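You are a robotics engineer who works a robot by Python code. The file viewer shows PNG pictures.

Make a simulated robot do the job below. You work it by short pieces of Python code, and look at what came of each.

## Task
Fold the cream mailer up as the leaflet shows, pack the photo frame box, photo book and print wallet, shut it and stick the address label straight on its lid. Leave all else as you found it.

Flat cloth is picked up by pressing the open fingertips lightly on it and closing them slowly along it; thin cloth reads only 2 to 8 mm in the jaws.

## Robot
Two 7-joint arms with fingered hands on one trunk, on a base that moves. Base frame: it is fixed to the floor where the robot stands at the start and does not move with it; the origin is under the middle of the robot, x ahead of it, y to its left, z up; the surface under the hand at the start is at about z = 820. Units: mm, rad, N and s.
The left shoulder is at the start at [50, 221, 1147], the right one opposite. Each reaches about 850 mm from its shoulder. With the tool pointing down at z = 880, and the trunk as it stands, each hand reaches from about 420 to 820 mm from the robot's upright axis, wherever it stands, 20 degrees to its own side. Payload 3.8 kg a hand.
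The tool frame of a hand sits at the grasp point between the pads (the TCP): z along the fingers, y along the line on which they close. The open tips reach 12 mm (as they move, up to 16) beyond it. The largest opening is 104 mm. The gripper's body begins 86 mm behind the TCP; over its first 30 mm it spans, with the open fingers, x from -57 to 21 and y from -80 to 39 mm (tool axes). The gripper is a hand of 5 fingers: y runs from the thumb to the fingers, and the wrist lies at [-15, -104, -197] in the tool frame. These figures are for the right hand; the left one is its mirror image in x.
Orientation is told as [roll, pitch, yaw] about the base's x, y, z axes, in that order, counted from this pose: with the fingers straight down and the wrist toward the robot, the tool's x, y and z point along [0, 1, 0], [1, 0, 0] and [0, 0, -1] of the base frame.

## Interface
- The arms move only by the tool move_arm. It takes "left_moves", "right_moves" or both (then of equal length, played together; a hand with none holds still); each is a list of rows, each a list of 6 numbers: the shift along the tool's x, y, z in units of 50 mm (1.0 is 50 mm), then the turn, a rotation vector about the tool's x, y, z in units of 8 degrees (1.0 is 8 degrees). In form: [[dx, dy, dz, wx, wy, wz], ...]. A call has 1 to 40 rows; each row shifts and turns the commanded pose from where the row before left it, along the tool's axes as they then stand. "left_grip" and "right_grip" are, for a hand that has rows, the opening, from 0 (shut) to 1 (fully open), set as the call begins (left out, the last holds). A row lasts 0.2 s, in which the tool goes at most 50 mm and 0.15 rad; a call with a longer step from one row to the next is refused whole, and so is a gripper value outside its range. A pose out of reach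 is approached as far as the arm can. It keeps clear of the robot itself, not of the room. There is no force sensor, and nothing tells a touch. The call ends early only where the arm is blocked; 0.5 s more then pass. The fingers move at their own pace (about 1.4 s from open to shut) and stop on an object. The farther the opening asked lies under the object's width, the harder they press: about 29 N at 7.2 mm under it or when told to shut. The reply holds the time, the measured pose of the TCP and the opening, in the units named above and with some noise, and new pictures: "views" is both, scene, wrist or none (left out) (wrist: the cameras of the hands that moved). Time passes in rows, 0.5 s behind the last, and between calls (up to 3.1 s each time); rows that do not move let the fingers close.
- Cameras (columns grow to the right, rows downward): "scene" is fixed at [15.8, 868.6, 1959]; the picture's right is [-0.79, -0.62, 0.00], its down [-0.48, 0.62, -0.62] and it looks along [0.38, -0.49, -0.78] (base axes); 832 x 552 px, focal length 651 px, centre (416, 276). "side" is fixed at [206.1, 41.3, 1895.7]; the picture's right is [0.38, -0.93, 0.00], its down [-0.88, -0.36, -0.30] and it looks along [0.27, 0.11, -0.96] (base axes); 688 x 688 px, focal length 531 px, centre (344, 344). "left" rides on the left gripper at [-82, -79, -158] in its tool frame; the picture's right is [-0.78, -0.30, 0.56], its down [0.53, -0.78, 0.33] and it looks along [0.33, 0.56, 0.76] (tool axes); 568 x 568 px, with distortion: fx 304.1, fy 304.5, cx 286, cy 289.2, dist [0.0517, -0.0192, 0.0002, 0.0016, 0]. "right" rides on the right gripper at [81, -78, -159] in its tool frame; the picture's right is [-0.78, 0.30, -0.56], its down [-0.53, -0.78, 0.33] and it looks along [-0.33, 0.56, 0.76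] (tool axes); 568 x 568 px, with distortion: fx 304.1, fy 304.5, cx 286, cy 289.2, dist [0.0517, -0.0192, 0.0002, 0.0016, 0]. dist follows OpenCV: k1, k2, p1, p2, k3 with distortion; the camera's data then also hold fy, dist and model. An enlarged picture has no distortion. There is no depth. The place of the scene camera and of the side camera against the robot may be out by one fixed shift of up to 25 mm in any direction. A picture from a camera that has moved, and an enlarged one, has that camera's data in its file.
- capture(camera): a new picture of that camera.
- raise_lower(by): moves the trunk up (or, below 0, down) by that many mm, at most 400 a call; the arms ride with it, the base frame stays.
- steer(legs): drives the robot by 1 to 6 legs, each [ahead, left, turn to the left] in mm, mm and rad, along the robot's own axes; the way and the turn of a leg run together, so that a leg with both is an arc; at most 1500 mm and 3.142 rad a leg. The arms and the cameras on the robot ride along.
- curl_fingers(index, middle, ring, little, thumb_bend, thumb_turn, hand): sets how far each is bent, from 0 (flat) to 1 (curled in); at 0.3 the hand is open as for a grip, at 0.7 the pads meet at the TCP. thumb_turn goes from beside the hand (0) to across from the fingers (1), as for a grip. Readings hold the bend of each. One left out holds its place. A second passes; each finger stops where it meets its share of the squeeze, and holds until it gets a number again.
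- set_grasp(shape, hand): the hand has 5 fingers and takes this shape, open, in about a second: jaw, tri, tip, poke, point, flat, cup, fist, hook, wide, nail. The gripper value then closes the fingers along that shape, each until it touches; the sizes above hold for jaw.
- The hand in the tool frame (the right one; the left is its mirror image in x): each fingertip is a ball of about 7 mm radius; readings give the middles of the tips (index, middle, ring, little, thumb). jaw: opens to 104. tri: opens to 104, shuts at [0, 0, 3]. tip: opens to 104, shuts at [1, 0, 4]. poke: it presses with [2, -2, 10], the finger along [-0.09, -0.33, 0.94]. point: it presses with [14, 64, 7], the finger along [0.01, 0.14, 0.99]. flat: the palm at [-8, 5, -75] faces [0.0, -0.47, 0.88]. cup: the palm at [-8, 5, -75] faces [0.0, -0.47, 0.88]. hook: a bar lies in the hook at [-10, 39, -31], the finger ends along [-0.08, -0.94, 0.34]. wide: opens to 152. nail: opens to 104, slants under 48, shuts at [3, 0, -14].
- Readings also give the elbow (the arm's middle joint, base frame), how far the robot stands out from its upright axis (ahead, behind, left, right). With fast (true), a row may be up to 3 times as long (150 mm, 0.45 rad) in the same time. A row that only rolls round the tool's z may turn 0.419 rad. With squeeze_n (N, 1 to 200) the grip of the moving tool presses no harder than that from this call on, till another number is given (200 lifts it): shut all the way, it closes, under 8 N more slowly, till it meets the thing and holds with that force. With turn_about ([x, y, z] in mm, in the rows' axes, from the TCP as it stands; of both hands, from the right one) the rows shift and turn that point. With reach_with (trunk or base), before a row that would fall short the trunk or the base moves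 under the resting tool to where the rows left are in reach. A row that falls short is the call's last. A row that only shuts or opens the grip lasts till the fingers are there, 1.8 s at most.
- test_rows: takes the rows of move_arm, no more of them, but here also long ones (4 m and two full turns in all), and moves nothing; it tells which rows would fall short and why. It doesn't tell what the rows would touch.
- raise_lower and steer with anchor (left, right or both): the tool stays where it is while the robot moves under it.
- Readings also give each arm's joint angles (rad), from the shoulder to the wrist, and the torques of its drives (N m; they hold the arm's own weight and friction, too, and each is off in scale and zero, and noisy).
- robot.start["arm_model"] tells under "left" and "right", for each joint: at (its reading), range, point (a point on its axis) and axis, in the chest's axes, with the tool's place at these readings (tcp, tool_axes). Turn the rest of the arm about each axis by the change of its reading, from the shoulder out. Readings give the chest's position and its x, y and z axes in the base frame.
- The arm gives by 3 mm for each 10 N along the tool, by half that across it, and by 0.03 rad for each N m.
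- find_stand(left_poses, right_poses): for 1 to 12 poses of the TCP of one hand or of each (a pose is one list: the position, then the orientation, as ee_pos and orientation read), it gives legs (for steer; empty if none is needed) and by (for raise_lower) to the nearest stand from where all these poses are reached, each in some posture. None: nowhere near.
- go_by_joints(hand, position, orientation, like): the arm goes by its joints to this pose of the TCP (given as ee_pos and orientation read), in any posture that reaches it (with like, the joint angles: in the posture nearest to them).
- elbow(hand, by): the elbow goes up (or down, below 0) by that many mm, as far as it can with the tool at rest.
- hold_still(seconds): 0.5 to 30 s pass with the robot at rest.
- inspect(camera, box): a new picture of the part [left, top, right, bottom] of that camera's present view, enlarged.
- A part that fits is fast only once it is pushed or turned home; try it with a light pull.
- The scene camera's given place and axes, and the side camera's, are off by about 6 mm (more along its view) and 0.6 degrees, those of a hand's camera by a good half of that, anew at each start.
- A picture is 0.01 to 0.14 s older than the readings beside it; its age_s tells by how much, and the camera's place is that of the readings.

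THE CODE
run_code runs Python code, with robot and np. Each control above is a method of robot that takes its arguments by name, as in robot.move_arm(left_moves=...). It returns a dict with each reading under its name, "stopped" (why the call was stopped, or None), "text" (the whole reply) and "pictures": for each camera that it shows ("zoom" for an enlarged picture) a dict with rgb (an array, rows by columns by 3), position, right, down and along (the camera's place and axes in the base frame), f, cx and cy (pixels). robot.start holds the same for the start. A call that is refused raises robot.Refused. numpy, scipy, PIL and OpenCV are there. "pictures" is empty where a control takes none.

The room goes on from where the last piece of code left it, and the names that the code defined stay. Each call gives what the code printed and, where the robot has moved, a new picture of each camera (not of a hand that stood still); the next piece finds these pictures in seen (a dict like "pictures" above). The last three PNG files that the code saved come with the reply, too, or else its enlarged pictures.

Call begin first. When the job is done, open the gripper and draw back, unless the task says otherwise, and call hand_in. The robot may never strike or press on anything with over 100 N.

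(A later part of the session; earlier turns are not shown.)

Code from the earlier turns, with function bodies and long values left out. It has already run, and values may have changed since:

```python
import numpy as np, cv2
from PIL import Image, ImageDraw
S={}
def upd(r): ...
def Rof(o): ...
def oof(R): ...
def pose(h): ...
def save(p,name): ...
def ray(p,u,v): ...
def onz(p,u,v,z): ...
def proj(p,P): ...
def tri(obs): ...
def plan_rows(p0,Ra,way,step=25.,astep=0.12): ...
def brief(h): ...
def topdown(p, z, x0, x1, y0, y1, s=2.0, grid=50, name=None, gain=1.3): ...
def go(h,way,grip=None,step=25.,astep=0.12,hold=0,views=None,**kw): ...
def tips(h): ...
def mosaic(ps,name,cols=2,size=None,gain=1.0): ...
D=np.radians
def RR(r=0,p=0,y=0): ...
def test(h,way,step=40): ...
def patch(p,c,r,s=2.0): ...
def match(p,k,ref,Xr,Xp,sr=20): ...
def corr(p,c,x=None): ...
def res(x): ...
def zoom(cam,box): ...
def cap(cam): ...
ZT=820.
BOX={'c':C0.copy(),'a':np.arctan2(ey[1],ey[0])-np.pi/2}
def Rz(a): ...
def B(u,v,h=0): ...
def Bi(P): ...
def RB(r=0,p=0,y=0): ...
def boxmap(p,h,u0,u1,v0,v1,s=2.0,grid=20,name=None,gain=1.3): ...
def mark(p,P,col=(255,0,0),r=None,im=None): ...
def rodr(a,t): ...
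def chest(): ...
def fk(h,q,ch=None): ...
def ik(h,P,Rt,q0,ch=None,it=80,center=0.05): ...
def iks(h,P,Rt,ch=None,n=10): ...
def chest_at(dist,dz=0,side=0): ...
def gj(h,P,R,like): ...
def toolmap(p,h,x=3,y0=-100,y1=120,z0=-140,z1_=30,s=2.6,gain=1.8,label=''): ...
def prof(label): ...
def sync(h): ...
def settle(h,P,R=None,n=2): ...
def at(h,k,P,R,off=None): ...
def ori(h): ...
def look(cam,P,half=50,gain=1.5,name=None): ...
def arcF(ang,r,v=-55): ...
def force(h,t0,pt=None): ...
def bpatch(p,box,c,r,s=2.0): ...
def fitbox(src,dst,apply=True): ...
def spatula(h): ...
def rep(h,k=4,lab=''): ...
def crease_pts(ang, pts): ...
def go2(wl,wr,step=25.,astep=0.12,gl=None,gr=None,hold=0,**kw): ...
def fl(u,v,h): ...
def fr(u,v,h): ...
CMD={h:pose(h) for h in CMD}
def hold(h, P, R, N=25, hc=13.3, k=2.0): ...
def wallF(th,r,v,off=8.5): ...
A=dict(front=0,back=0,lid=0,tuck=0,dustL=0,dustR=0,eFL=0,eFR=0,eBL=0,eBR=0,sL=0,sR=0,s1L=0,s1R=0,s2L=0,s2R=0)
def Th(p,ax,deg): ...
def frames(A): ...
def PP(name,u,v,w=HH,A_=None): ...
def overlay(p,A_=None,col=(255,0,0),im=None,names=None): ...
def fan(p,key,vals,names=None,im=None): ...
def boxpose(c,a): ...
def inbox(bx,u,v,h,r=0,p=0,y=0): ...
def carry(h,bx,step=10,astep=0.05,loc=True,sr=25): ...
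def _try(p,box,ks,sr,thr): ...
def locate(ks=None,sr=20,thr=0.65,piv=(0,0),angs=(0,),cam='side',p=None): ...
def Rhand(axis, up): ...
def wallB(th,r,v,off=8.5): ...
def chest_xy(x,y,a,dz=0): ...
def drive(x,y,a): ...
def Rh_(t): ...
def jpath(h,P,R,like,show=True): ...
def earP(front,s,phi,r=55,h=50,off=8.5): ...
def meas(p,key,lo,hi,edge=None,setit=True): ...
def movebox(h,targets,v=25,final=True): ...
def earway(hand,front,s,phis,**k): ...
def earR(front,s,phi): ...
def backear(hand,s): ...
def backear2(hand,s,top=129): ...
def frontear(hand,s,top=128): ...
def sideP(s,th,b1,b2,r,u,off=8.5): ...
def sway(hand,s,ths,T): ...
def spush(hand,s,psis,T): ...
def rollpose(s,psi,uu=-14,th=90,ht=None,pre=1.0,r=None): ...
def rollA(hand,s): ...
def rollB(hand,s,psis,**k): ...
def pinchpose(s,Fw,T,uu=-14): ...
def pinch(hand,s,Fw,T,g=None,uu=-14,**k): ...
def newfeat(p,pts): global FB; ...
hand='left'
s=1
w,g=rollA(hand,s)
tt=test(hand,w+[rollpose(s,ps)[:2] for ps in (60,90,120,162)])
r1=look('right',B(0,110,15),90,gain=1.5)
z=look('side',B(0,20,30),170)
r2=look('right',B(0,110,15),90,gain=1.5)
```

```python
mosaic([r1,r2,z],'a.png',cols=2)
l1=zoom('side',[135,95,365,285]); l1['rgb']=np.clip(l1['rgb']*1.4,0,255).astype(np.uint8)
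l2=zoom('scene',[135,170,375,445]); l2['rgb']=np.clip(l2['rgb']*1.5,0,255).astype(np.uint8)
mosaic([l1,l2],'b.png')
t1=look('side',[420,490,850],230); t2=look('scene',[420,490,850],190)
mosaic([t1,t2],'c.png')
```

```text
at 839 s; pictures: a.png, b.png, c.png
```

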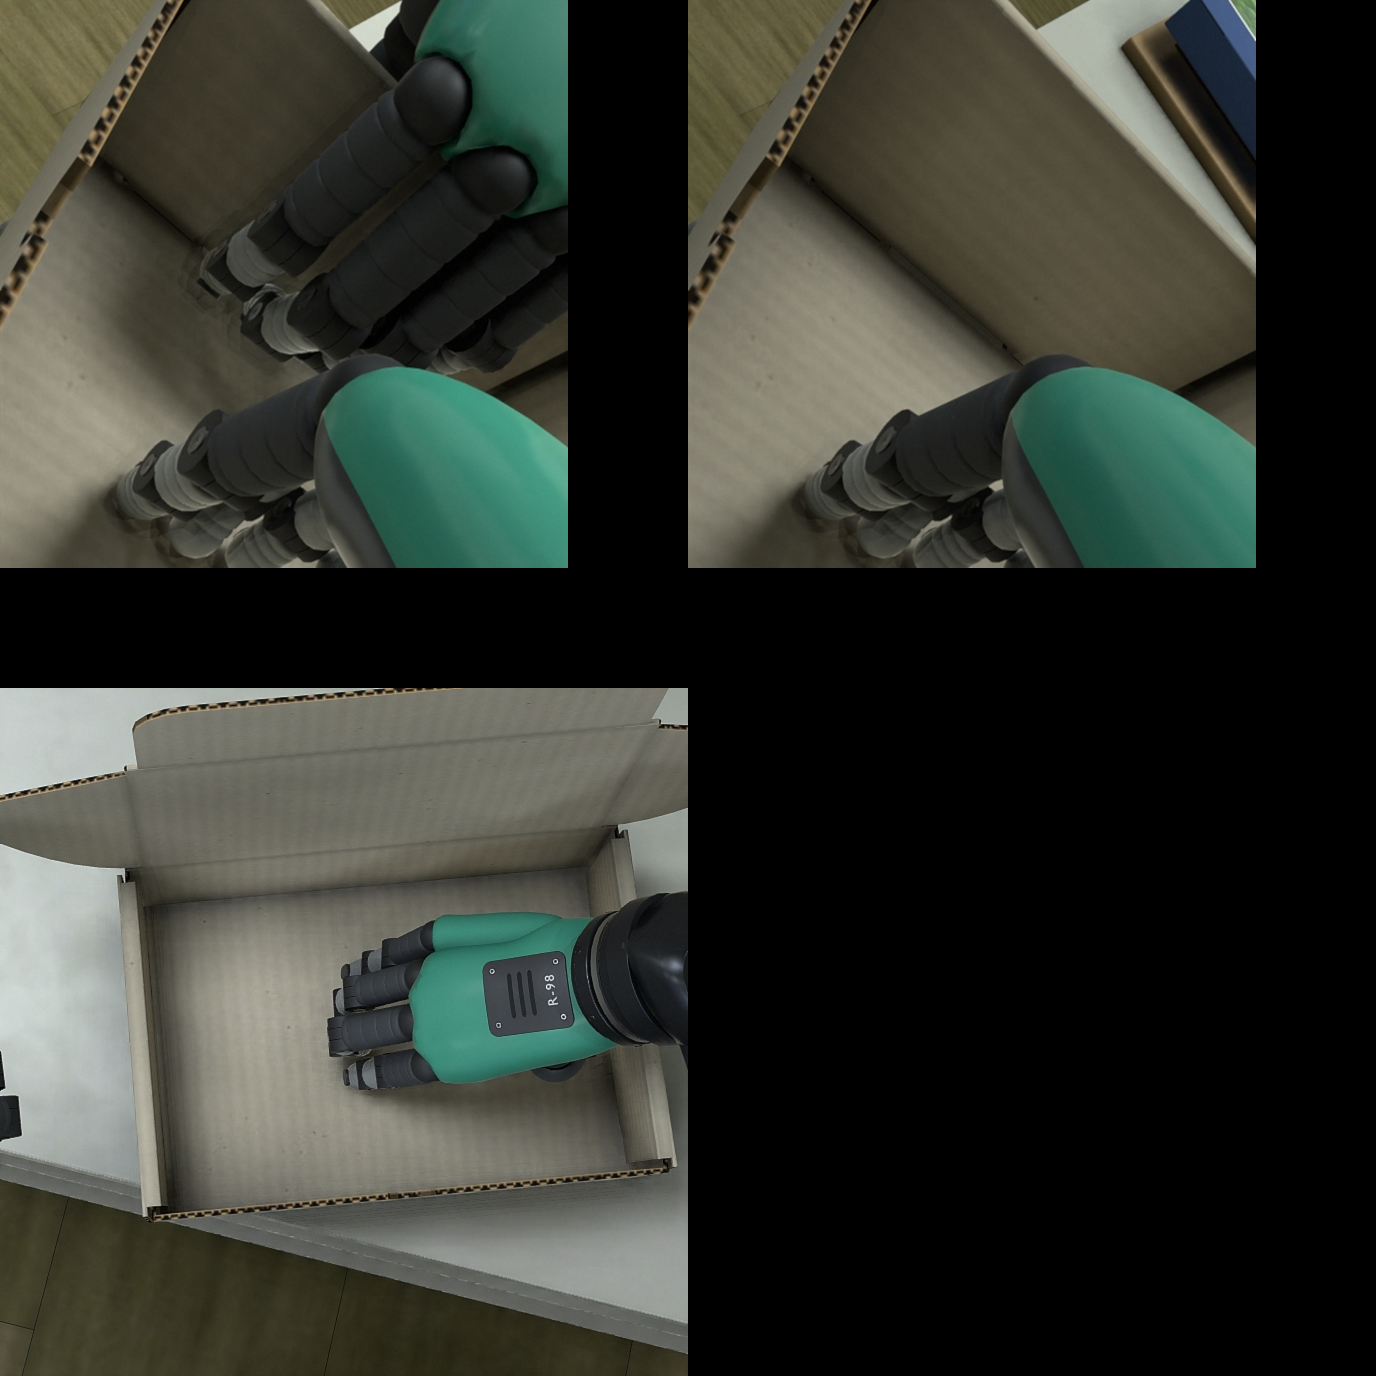

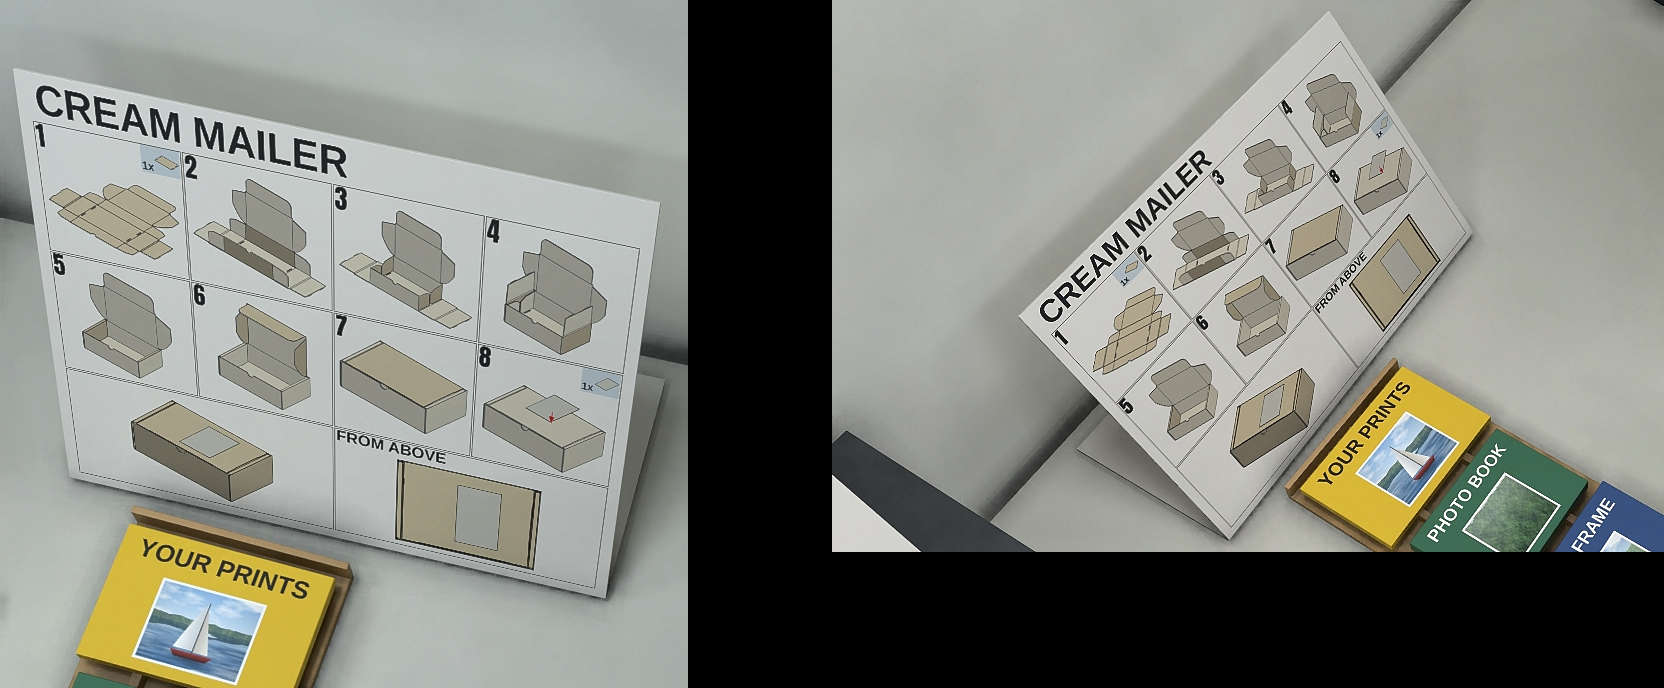

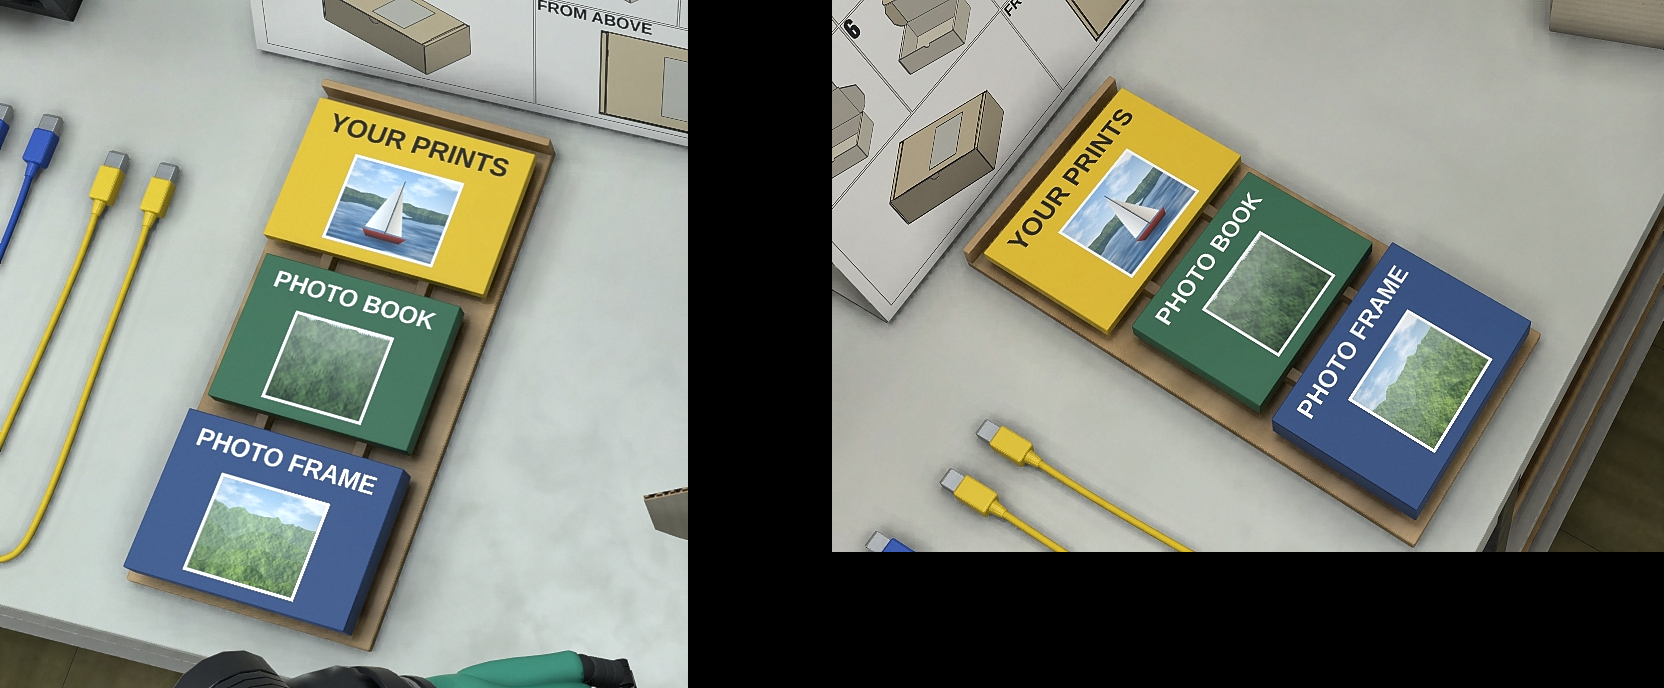

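```python
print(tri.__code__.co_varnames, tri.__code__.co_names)
obs={'Y':([(320,98),(536,152),(484,294),(263,236)],[(152,254),(289,89),(409,158),(276,332)]),
'G':([(266,253),(459,306),(407,451),(208,397)],[(300,321),(416,171),(540,242),(427,400)]),
'B':([(190,408),(404,469),(345,632),(123,566)],[(441,416),(560,242),(699,321),(585,504)])}
IT={}
for k,(a,b) in obs.items():
    Ps=[]
    for (u1,v1),(u2,v2) in zip(a,b):
        r=tri([(t1,u1,v1),(t2,u2,v2)]); print(k,r); Ps.append(r[0] if isinstance(r,tuple) else r)
    Ps=np.array(Ps); IT[k]=Ps
    print(k,'centre',Ps.mean(0),'sides',np.linalg.norm(Ps-np.roll(Ps,1,0),axis=1),'ang',np.degrees(np.arctan2(*((Ps[0]+Ps[1]-Ps[2]-Ps[3])[[1,0]]))))
mosaic([look('scene',[300,430,845],70),look('scene',[420,560,845],70),look('side',[300,420,845],70),look('side',[480,440,845],70)],'a.png')
```

```text
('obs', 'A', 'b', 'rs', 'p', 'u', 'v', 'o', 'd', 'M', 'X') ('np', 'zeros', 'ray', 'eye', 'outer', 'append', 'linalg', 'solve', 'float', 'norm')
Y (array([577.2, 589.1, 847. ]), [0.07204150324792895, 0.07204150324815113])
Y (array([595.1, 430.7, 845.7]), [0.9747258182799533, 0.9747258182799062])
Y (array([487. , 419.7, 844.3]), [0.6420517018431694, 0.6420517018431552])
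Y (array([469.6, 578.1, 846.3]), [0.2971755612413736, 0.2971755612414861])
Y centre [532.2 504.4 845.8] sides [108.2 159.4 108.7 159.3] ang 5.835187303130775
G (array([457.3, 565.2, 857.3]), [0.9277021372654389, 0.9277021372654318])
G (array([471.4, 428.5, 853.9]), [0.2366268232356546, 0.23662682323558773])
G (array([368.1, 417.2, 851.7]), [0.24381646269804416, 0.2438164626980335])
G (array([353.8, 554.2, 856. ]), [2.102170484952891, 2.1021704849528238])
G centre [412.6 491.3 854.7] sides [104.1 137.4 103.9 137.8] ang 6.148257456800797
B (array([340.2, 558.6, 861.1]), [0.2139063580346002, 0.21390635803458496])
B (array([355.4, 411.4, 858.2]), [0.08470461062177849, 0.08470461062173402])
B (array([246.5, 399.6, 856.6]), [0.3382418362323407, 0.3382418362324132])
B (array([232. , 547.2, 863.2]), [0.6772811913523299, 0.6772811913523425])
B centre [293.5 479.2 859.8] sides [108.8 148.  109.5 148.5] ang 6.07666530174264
at 839 s; pictures: a.png
```

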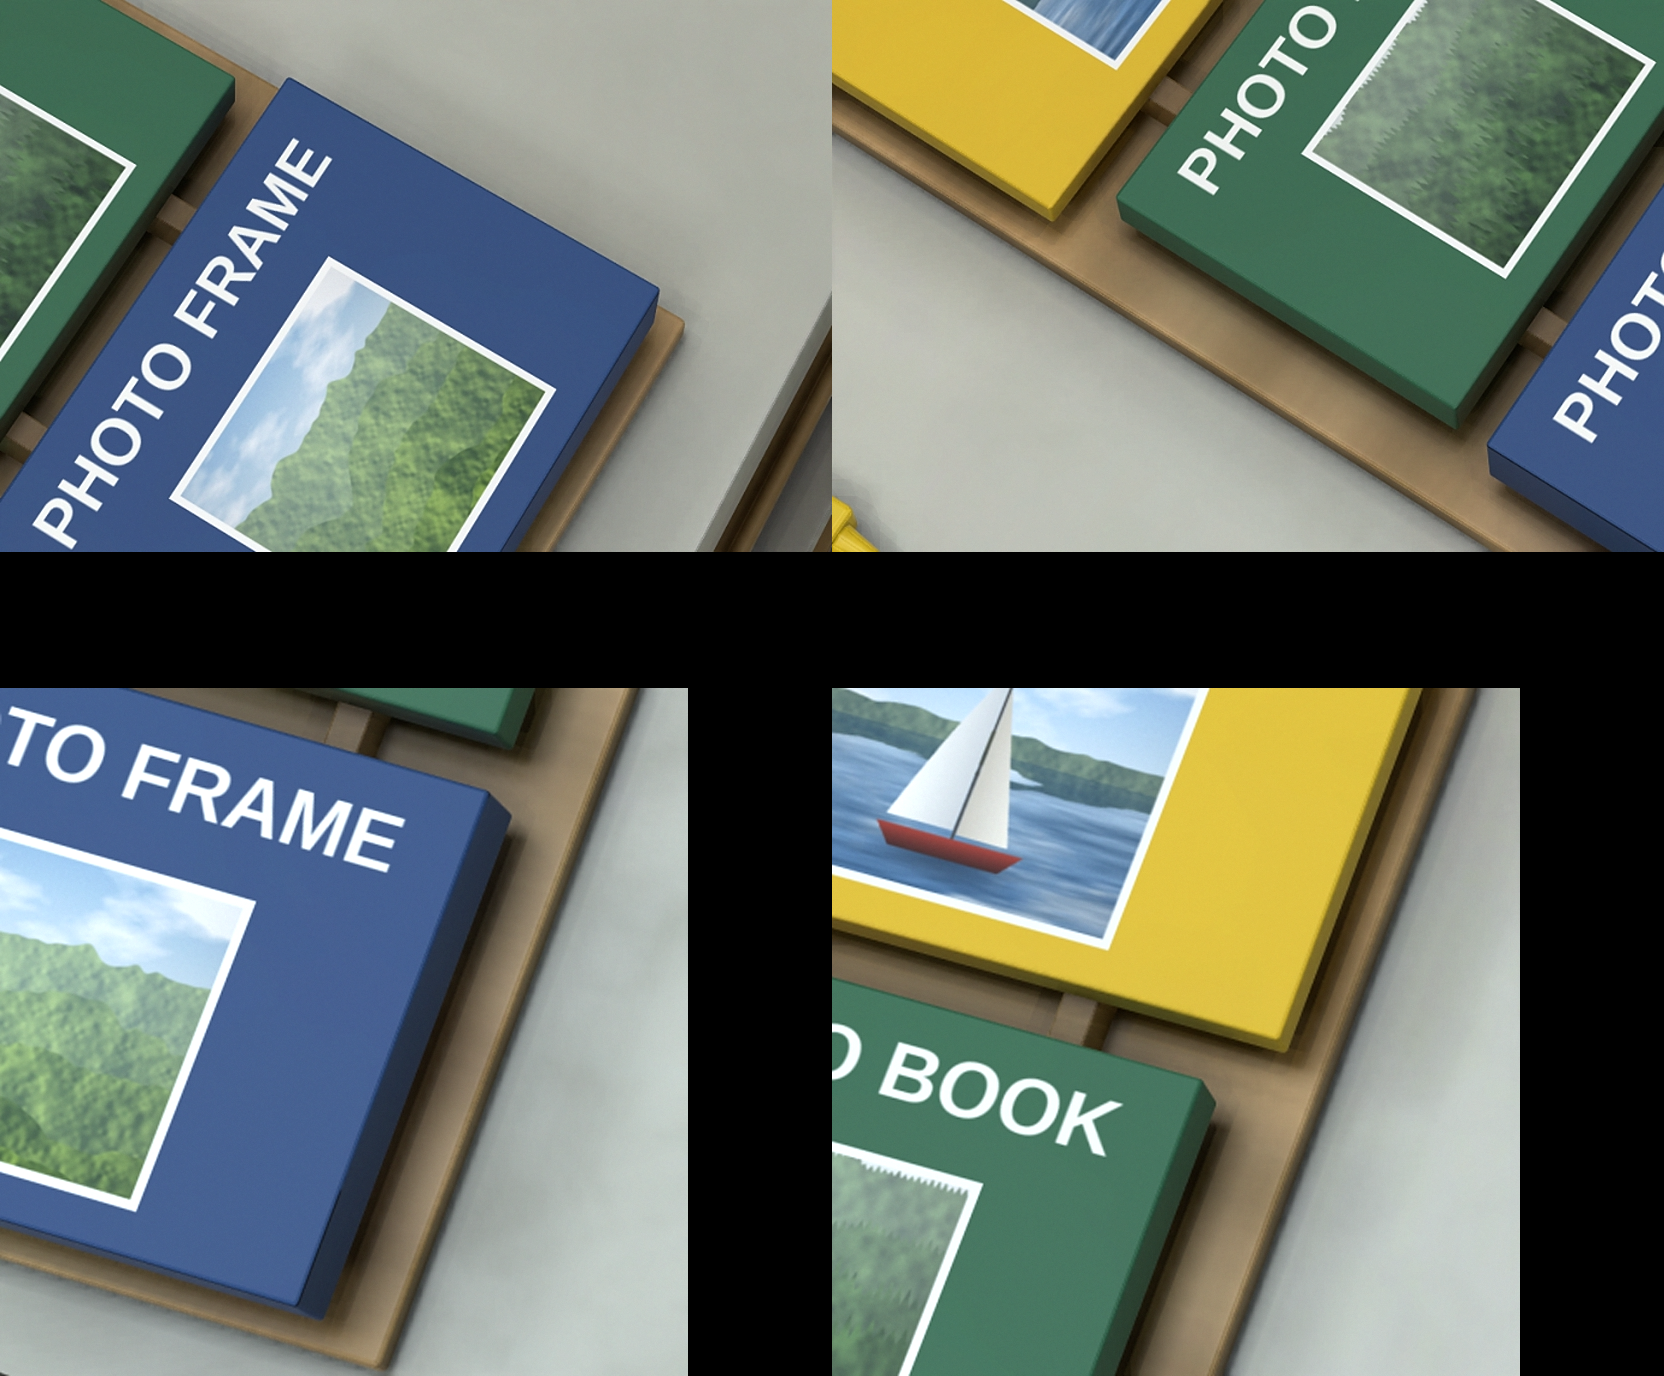

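```python
p=look('side',B(0,0,30),200,gain=1)
go('right',(CMD['right'][0]+[0,0,25],None),step=10); go('right',(B(-12,-45,120),None),step=20)
go2((B(-14,120,125),RB(0,0,-90)),(B(-14,-120,125),RB(0,0,90)),gl=0.4,gr=0.4,hold=3)
go2((B(-14,120,45),RB(0,0,-90)),(B(-14,-120,45),RB(0,0,90)),step=15)
settle('left',B(-14,120,45),RB(0,0,-90)); settle('right',B(-14,-120,45),RB(0,0,90))
def carry2(c,a,n=6,lift=0):
    q={h:(Bi(CMD[h][0]),Rz(-BOX['a'])@CMD[h][1]) for h in CMD}; W={h:[] for h in CMD}
    for t in np.linspace(0,1,n+1)[1:]:
        ci=BOX['c']+(np.array(c)-BOX['c'])*t; ai=BOX['a']+(D(a)-BOX['a'])*t
        for h in CMD: W[h].append((np.r_[ci,ZT+(lift if t<1 else 0)]+Rz(ai)@q[h][0],Rz(ai)@q[h][1]))
    for h in CMD:
        t=test(h,W[h])
        if not t.startswith('every'): print(h,t[:300]); return False
    go2(W['left'],W['right'],step=10,astep=0.05); BOX['c']=np.array(c,float); BOX['a']=D(a); return True
go2((CMD['left'][0],None),(CMD['right'][0],None),gl=0.0,gr=0.0,hold=5)
print(Bi(tips('left')),Bi(tips('right')))
if carry2((385,110),6.1,lift=2):
    go2((CMD['left'][0],None),(CMD['right'][0],None),gl=0.4,gr=0.4,hold=5)
    go2((CMD['left'][0]+[0,0,90],None),(CMD['right'][0]+[0,0,90],None),step=20)
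    go2((B(-130,260,220),RB(0,0,-60)),(B(-130,-260,220),RB(0,0,60)))
p=look('side',B(0,0,30),200,gain=1); boxmap(p,73,-130,150,-200,200,s=3.5,name='m.png',gain=1.4)
```

```text
[[-23.9 112.4  41.2]
 [ -6.6 111.5  42. ]
 [ 11.1 112.4  43.8]
 [ 26.  112.3  57.5]
 [-17.3 130.7  42.1]] [[ -17.6 -112.1   40.9]
 [  -3.6 -110.9   40.3]
 [  13.8 -109.9   44.6]
 [  30.1 -111.1   56.5]
 [ -14.2 -130.2   41.5]]
at 861 s; pictures: scene, right, left, side, m.png
```

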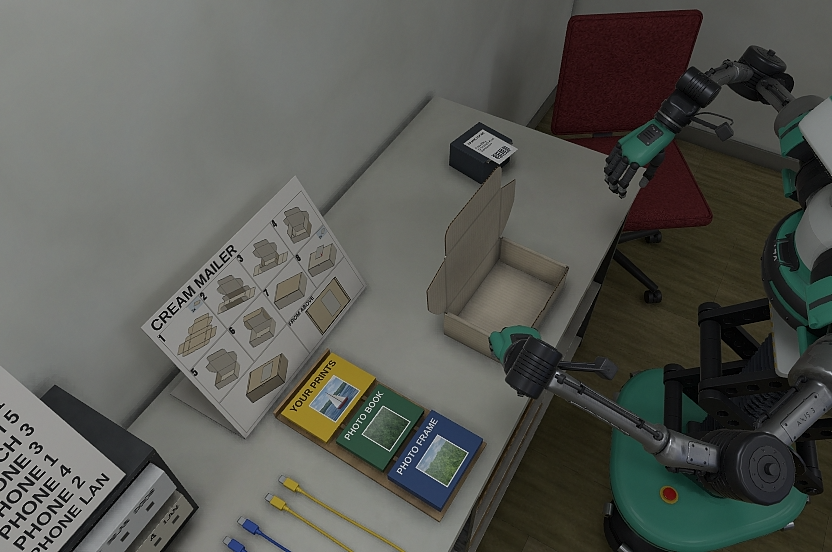

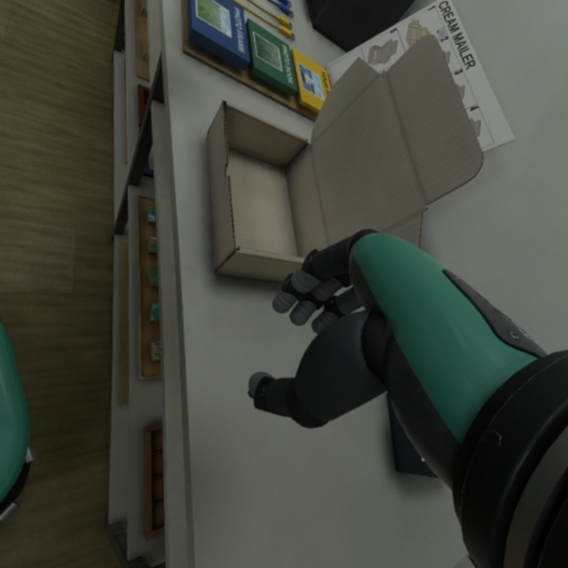

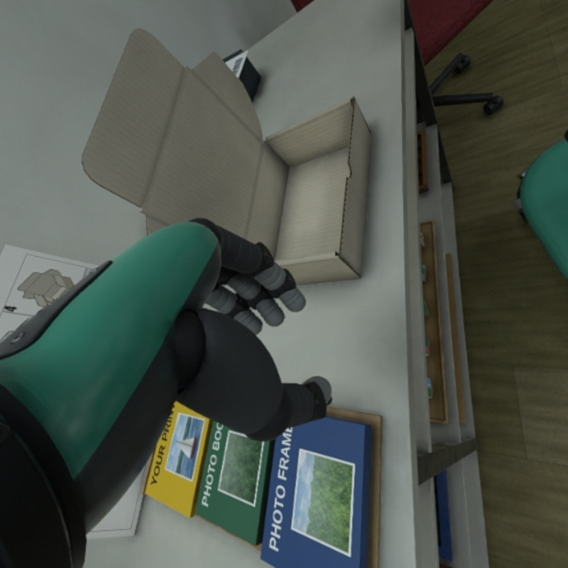

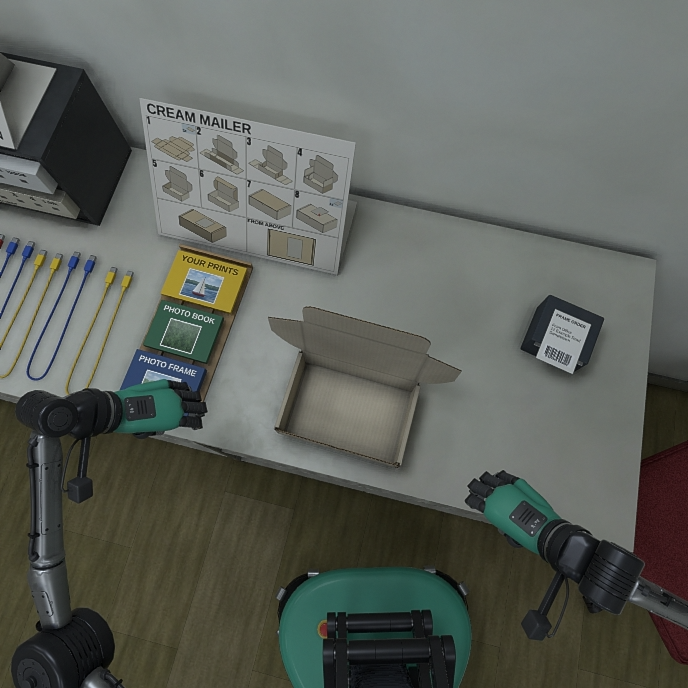

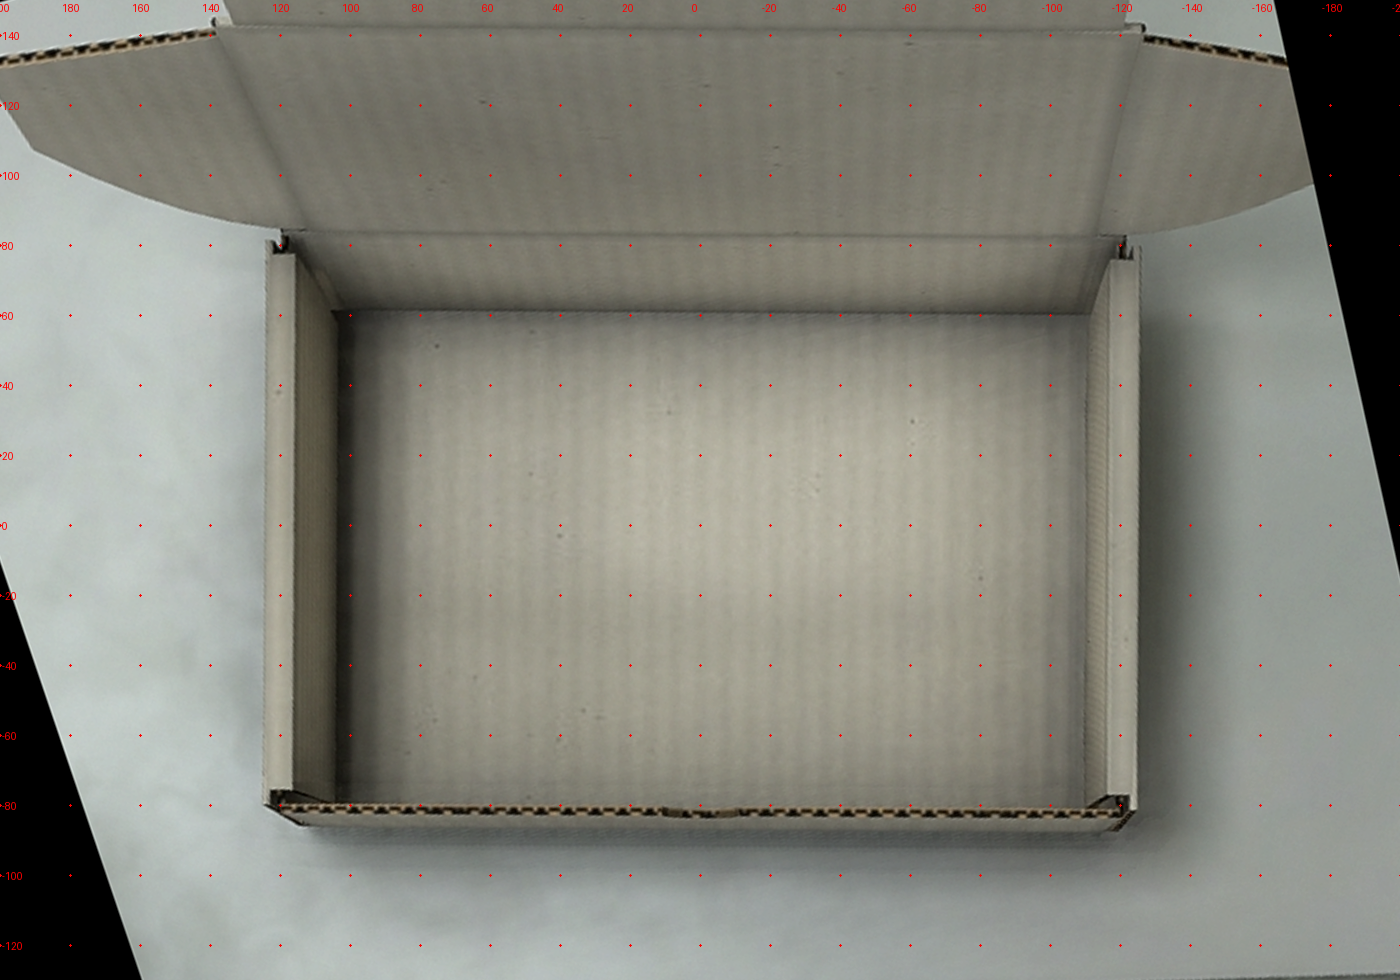

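```python
print(fitbox([(76.5,120),(76.5,-120),(-76.5,120),(-76.5,-120)],[(77.5,119.5),(76,-121),(-75.5,120),(-77,-120.5)]))
KT=newfeat(p,[(-80,-120,73),(80,-120,73),(-80,120,73),(80,120,73),(-81,0,73)]); KS=KT
locate()
def RP(x,y,z):
    x0,y0,a0=S['robot x, y, heading']; return np.array([x0,y0,0])+Rz(a0)@[x,y,z]
def RRb(r,p,y): return Rz(S['robot x, y, heading'][2])@RR(r,p,y)
def tuckin(z=1050):
    go2((RP(385,260,z),RRb(0,0,-55)),(RP(385,-260,z),RRb(0,0,55)))
tuckin()
drive(-215,250,6.1)
upd(robot.set_grasp(shape='wide',hand='left')); upd(robot.hold_still(seconds=1.5))
for g in (1,0.9,0.8,0.75,0.7,0.65):
    go('left',(CMD['left'][0],None),grip=g,hold=3); print(g,S['left_width'],S['left_fingertips'],S['left_bend'])
Rp=RR(0,0,6.1)
for P in ([283,479,865],[520,504,850],B(0,0,20),B(0,0,150)): print(test('left',[(np.array(P)+[0,0,80],Rp),(np.array(P),Rp)])[:150])
```

```text
(array([ 0.2, -0.5]), np.float64(-0.30826666712144457), array([0.4, 0.1, 0.1, 0.4]))
locate n 5 moved [-0.   0.1] turn 0.0 -> [385.3 109.6] 5.82
drive None [-214.3, 260.3, 0.097]
1 151.3 [[-7.6, 83.1, -14.6], [11.7, 83.5, -13.1], [28.3, 84.5, -16.6], [46.7, 77.1, -39.0], [0.0, -83.6, -15.2]] [0.14, 0.16, 0.13, 0.0, 0.0, 1.0]
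0.9 137.2 [[-6.3, 75.7, -7.7], [11.2, 76.6, -6.9], [27.6, 76.2, -10.1], [43.7, 71.2, -31.8], [0.3, -76.4, -8.5]] [0.2, 0.21, 0.18, 0.08, 0.0, 1.0]
0.8 122.4 [[-6.5, 68.2, -2.3], [11.1, 68.0, -0.8], [27.2, 68.9, -5.3], [42.8, 64.7, -25.8], [0.4, -68.1, -3.8]] [0.26, 0.26, 0.24, 0.2, 0.0, 0.99]
0.75 113.8 [[-6.7, 63.0, -0.3], [11.5, 63.4, 2.0], [27.4, 64.7, -3.4], [42.6, 61.6, -22.8], [0.1, -63.6, -0.1]] [0.29, 0.27, 0.27, 0.26, 0.38, 0.97]
0.7 104.7 [[-6.8, 56.4, 2.3], [10.9, 59.8, 2.9], [28.7, 61.5, 0.2], [41.2, 55.6, -18.0], [-0.6, -60.0, 1.2]] [0.31, 0.29, 0.29, 0.31, 0.34, 0.97]
0.65 95.9 [[-6.4, 55.6, 4.2], [11.0, 55.8, 3.8], [27.0, 57.6, 0.2], [43.7, 53.8, -17.0], [0.0, -57.3, 2.4]] [0.32, 0.32, 0.32, 0.34, 0.34, 0.98]
every row is in reach
left fingertips at the last pose, as now bent (base frame): [[340.0, 477.0, 861.0], [338.0, 494.0, 861.0], [337.0, 510.0, 865.0]
every row is in reach
left fingertips at the last pose, as now bent (base frame): [[577.0, 502.0, 846.0], [575.0, 519.0, 846.0], [574.0, 535.0, 850.0]
left hand would fall short: row 2 (row 2: joint 2 at its end (1 is at the shoulder); short by 32.0 mm and 0.0 rad; the last pose is in reach with the 
left hand would fall short: row 1 (row 1: joint 2 at its end (1 is at the shoulder); short by 5.0 mm and 0.0 rad; another posture of the arm reaches t
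at 878 s; pictures: scene, right, left, side, 962_zoom.png
```

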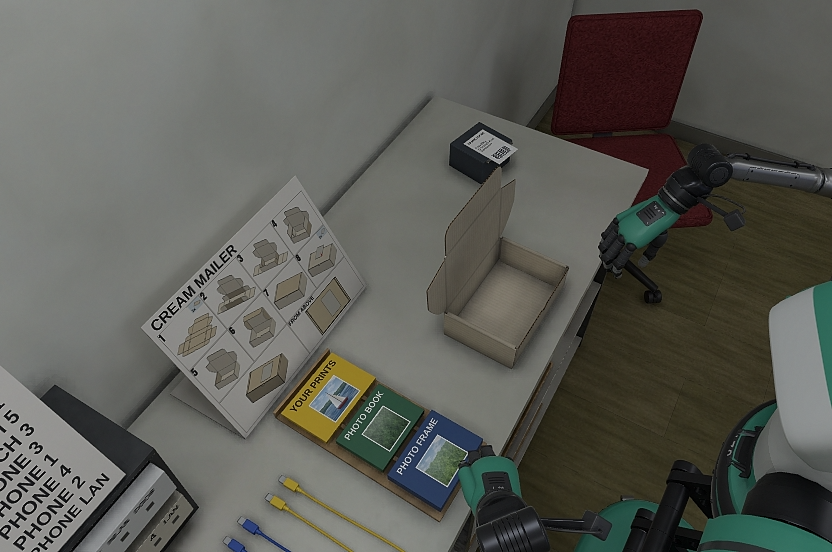

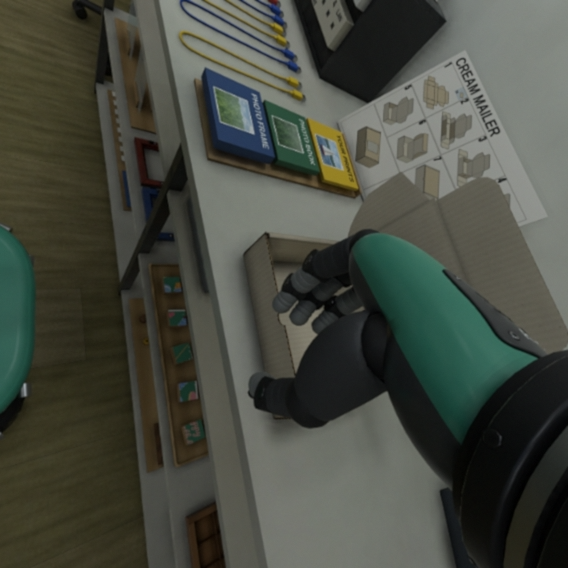

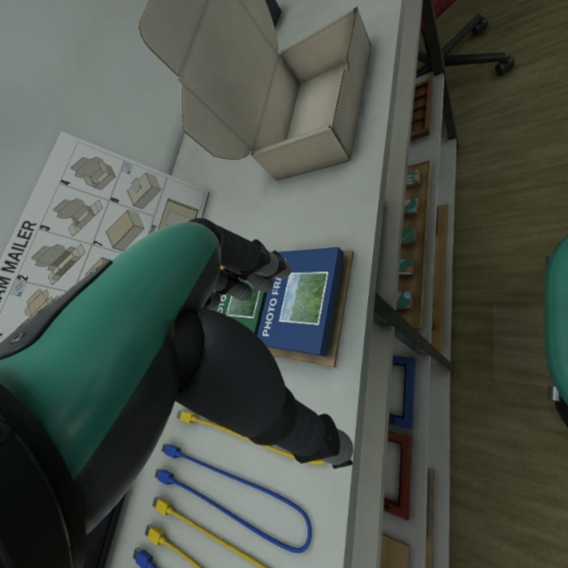

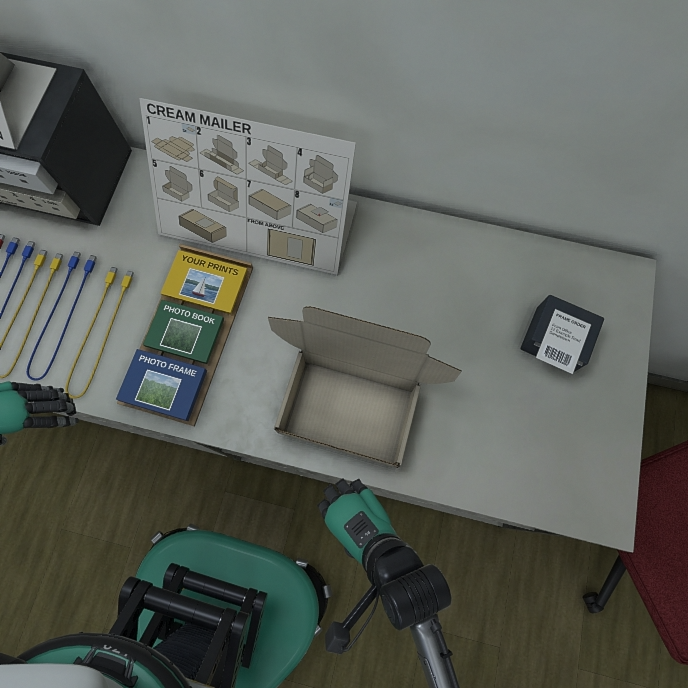

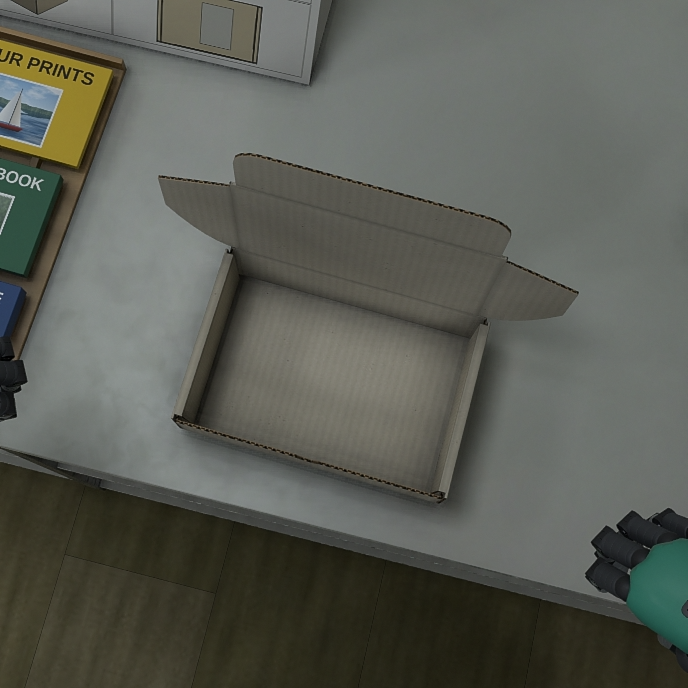

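```python
drive(-200,110,6.1)
AI=D(6.05); Rp=RR(0,0,6.05)
CI={'B':np.array([293.5,479.2]),'G':np.array([412.6,491.3]),'Y':np.array([532.2,504.4])}
def IP(k,u,v,z): return np.r_[CI[k],0]+Rz(AI)@[u,v,z]
def IPi(k,P): return (np.array(P)-np.r_[CI[k],0])@Rz(AI)
for P in (IP('B',-17,-5,850),IP('Y',-5,-5,840),B(0,-5,15),B(0,-5,150)): print(test('left',[(np.array(P)+[0,0,80],Rp),(np.array(P),Rp)])[:60])
go('left',[(IP('B',-5,-5,980),Rp)],grip=0.78); go('left',(IP('B',-5,-5,885),Rp),step=15); settle('left',IP('B',-5,-5,870),Rp)
print(IPi('B',tips('left')),S['left_joint angles'])
mosaic([look('scene',IP('B',40,0,865),90),look('side',IP('B',20,0,865),110),look('left',IP('B',20,0,860),90),look('right',IP('B',10,0,865),100)],'a.png')
```

```text
drive None [-205.5, 112.9, 0.092]
every row is in reach
left fingertips at the last pose, as n
left hand would fall short: row 2 (row 2: the arm is stretch
every row is in reach
left fingertips at the last pose, as n
every row is in reach
left fingertips at the last pose, as n
[[ 56.1  -7.7 869.2]
 [ 62.6   8.  869.4]
 [ 63.   25.4 873.8]
 [ 56.7  40.8 892.4]
 [-71.1  -3.8 872.5]] [0.909, 1.272, -0.901, 1.965, 0.909, -1.047, 0.749]
at 885 s; pictures: scene, right, left, side, a.png
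```

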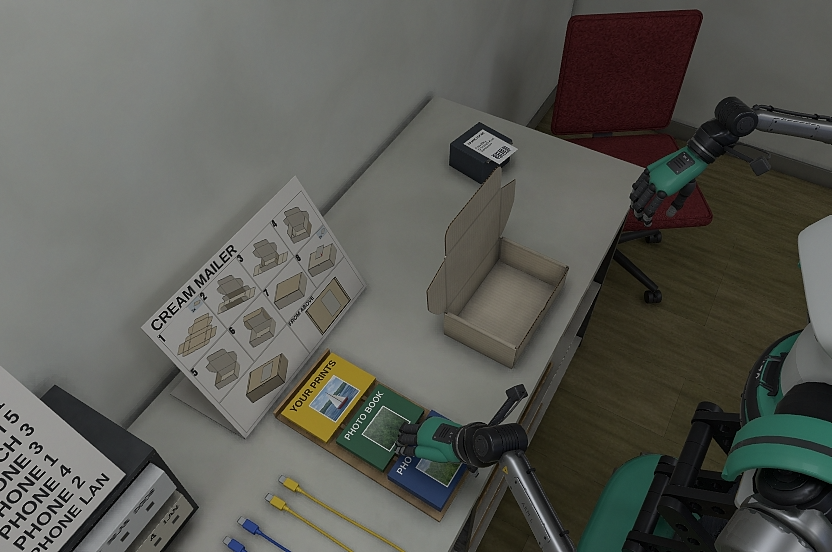

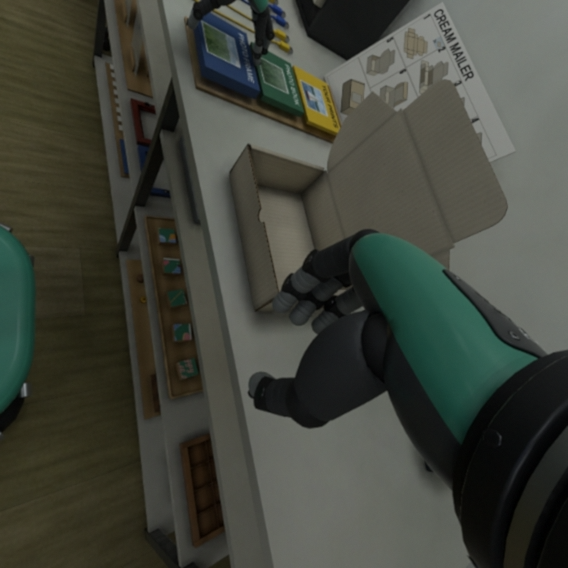

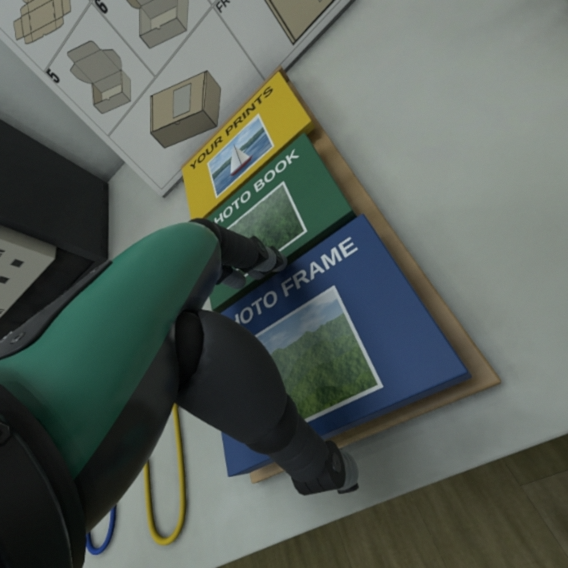

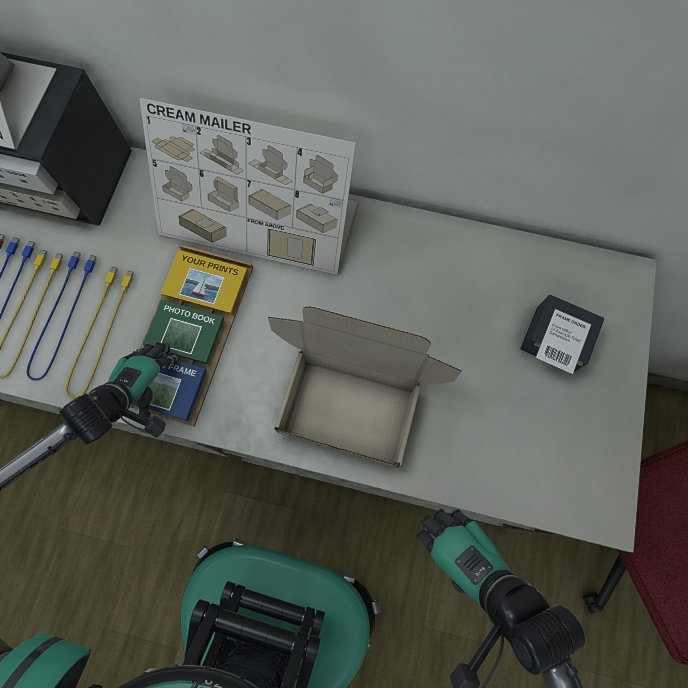

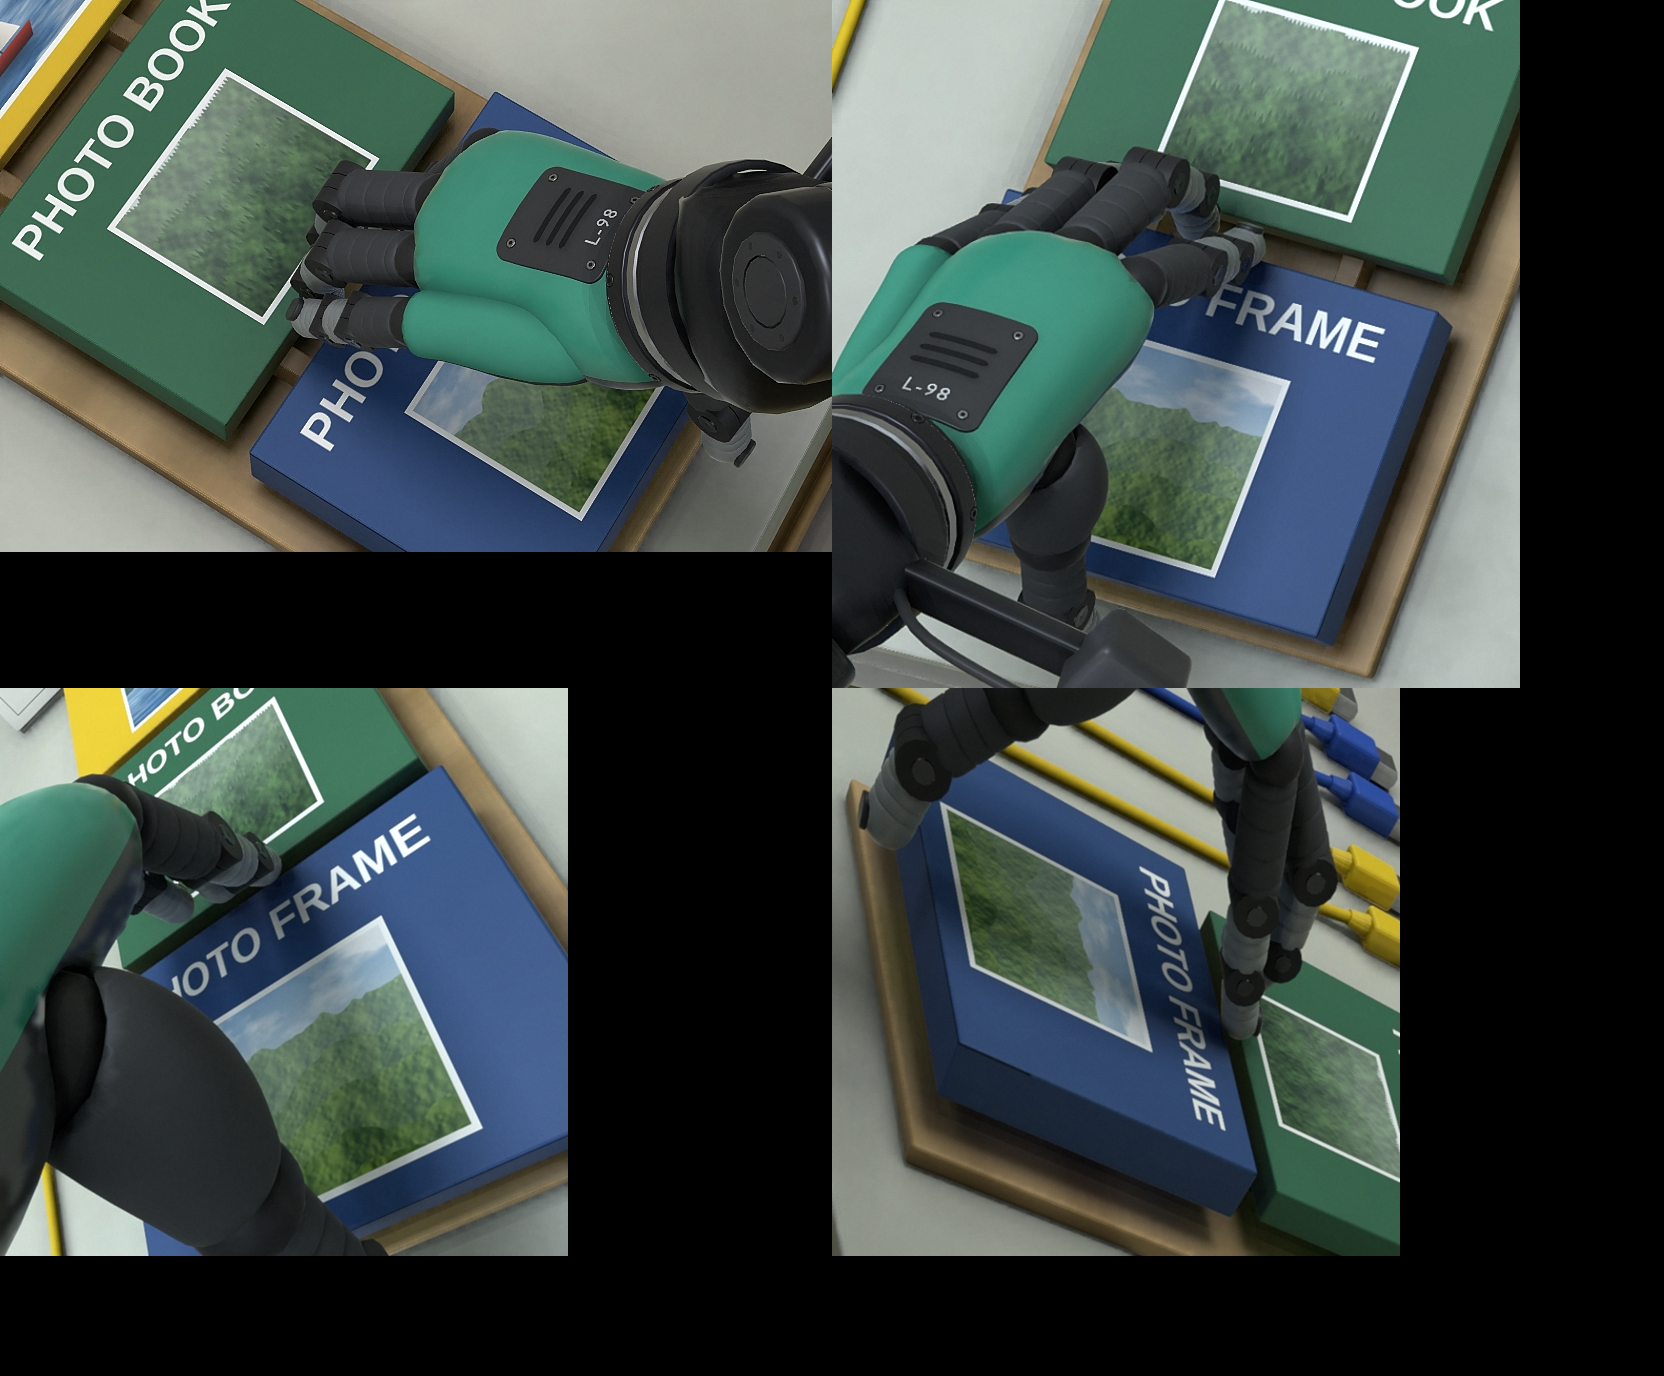

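```python
go('left',(CMD['left'][0],None),grip=0.88,hold=3); go('left',(CMD['left'][0],None),grip=0.78,hold=3)
print(IPi('B',tips('left')))
pl=cap('left'); pr=look('right',IP('B',10,-30,855),100,gain=2)
def rect(k,p,z,lu,lv):
    I=Image.fromarray(np.asarray(p['rgb']).astype(np.uint8)); d=ImageDraw.Draw(I)
    c=[(lu,lv),(lu,-lv),(-lu,-lv),(-lu,lv),(lu,lv)]
    for a,b in zip(c[:-1],c[1:]):
        L=np.array([IP(k,a[0]+(b[0]-a[0])*t,a[1]+(b[1]-a[1])*t,z) for t in np.linspace(0,1,9)]); d.line([tuple(x) for x in proj(p,L)],fill=(255,0,0))
    return dict(p,rgb=np.array(I))
zl=look('left',IP('B',0,-40,860),90,gain=1.5)
mosaic([rect('G',rect('B',zl,859.5,54.5,74),854,52,68.7),rect('G',rect('B',pr,859.5,54.5,74),854,52,68.7)],'a.png')
```

```text
[[ 61.5  -9.  871.7]
 [ 61.9   8.8 869.9]
 [ 62.3  23.4 873.9]
 [ 56.   38.9 892.2]
 [-71.3  -3.1 872.3]]
at 888 s; pictures: scene, side, a.png
```

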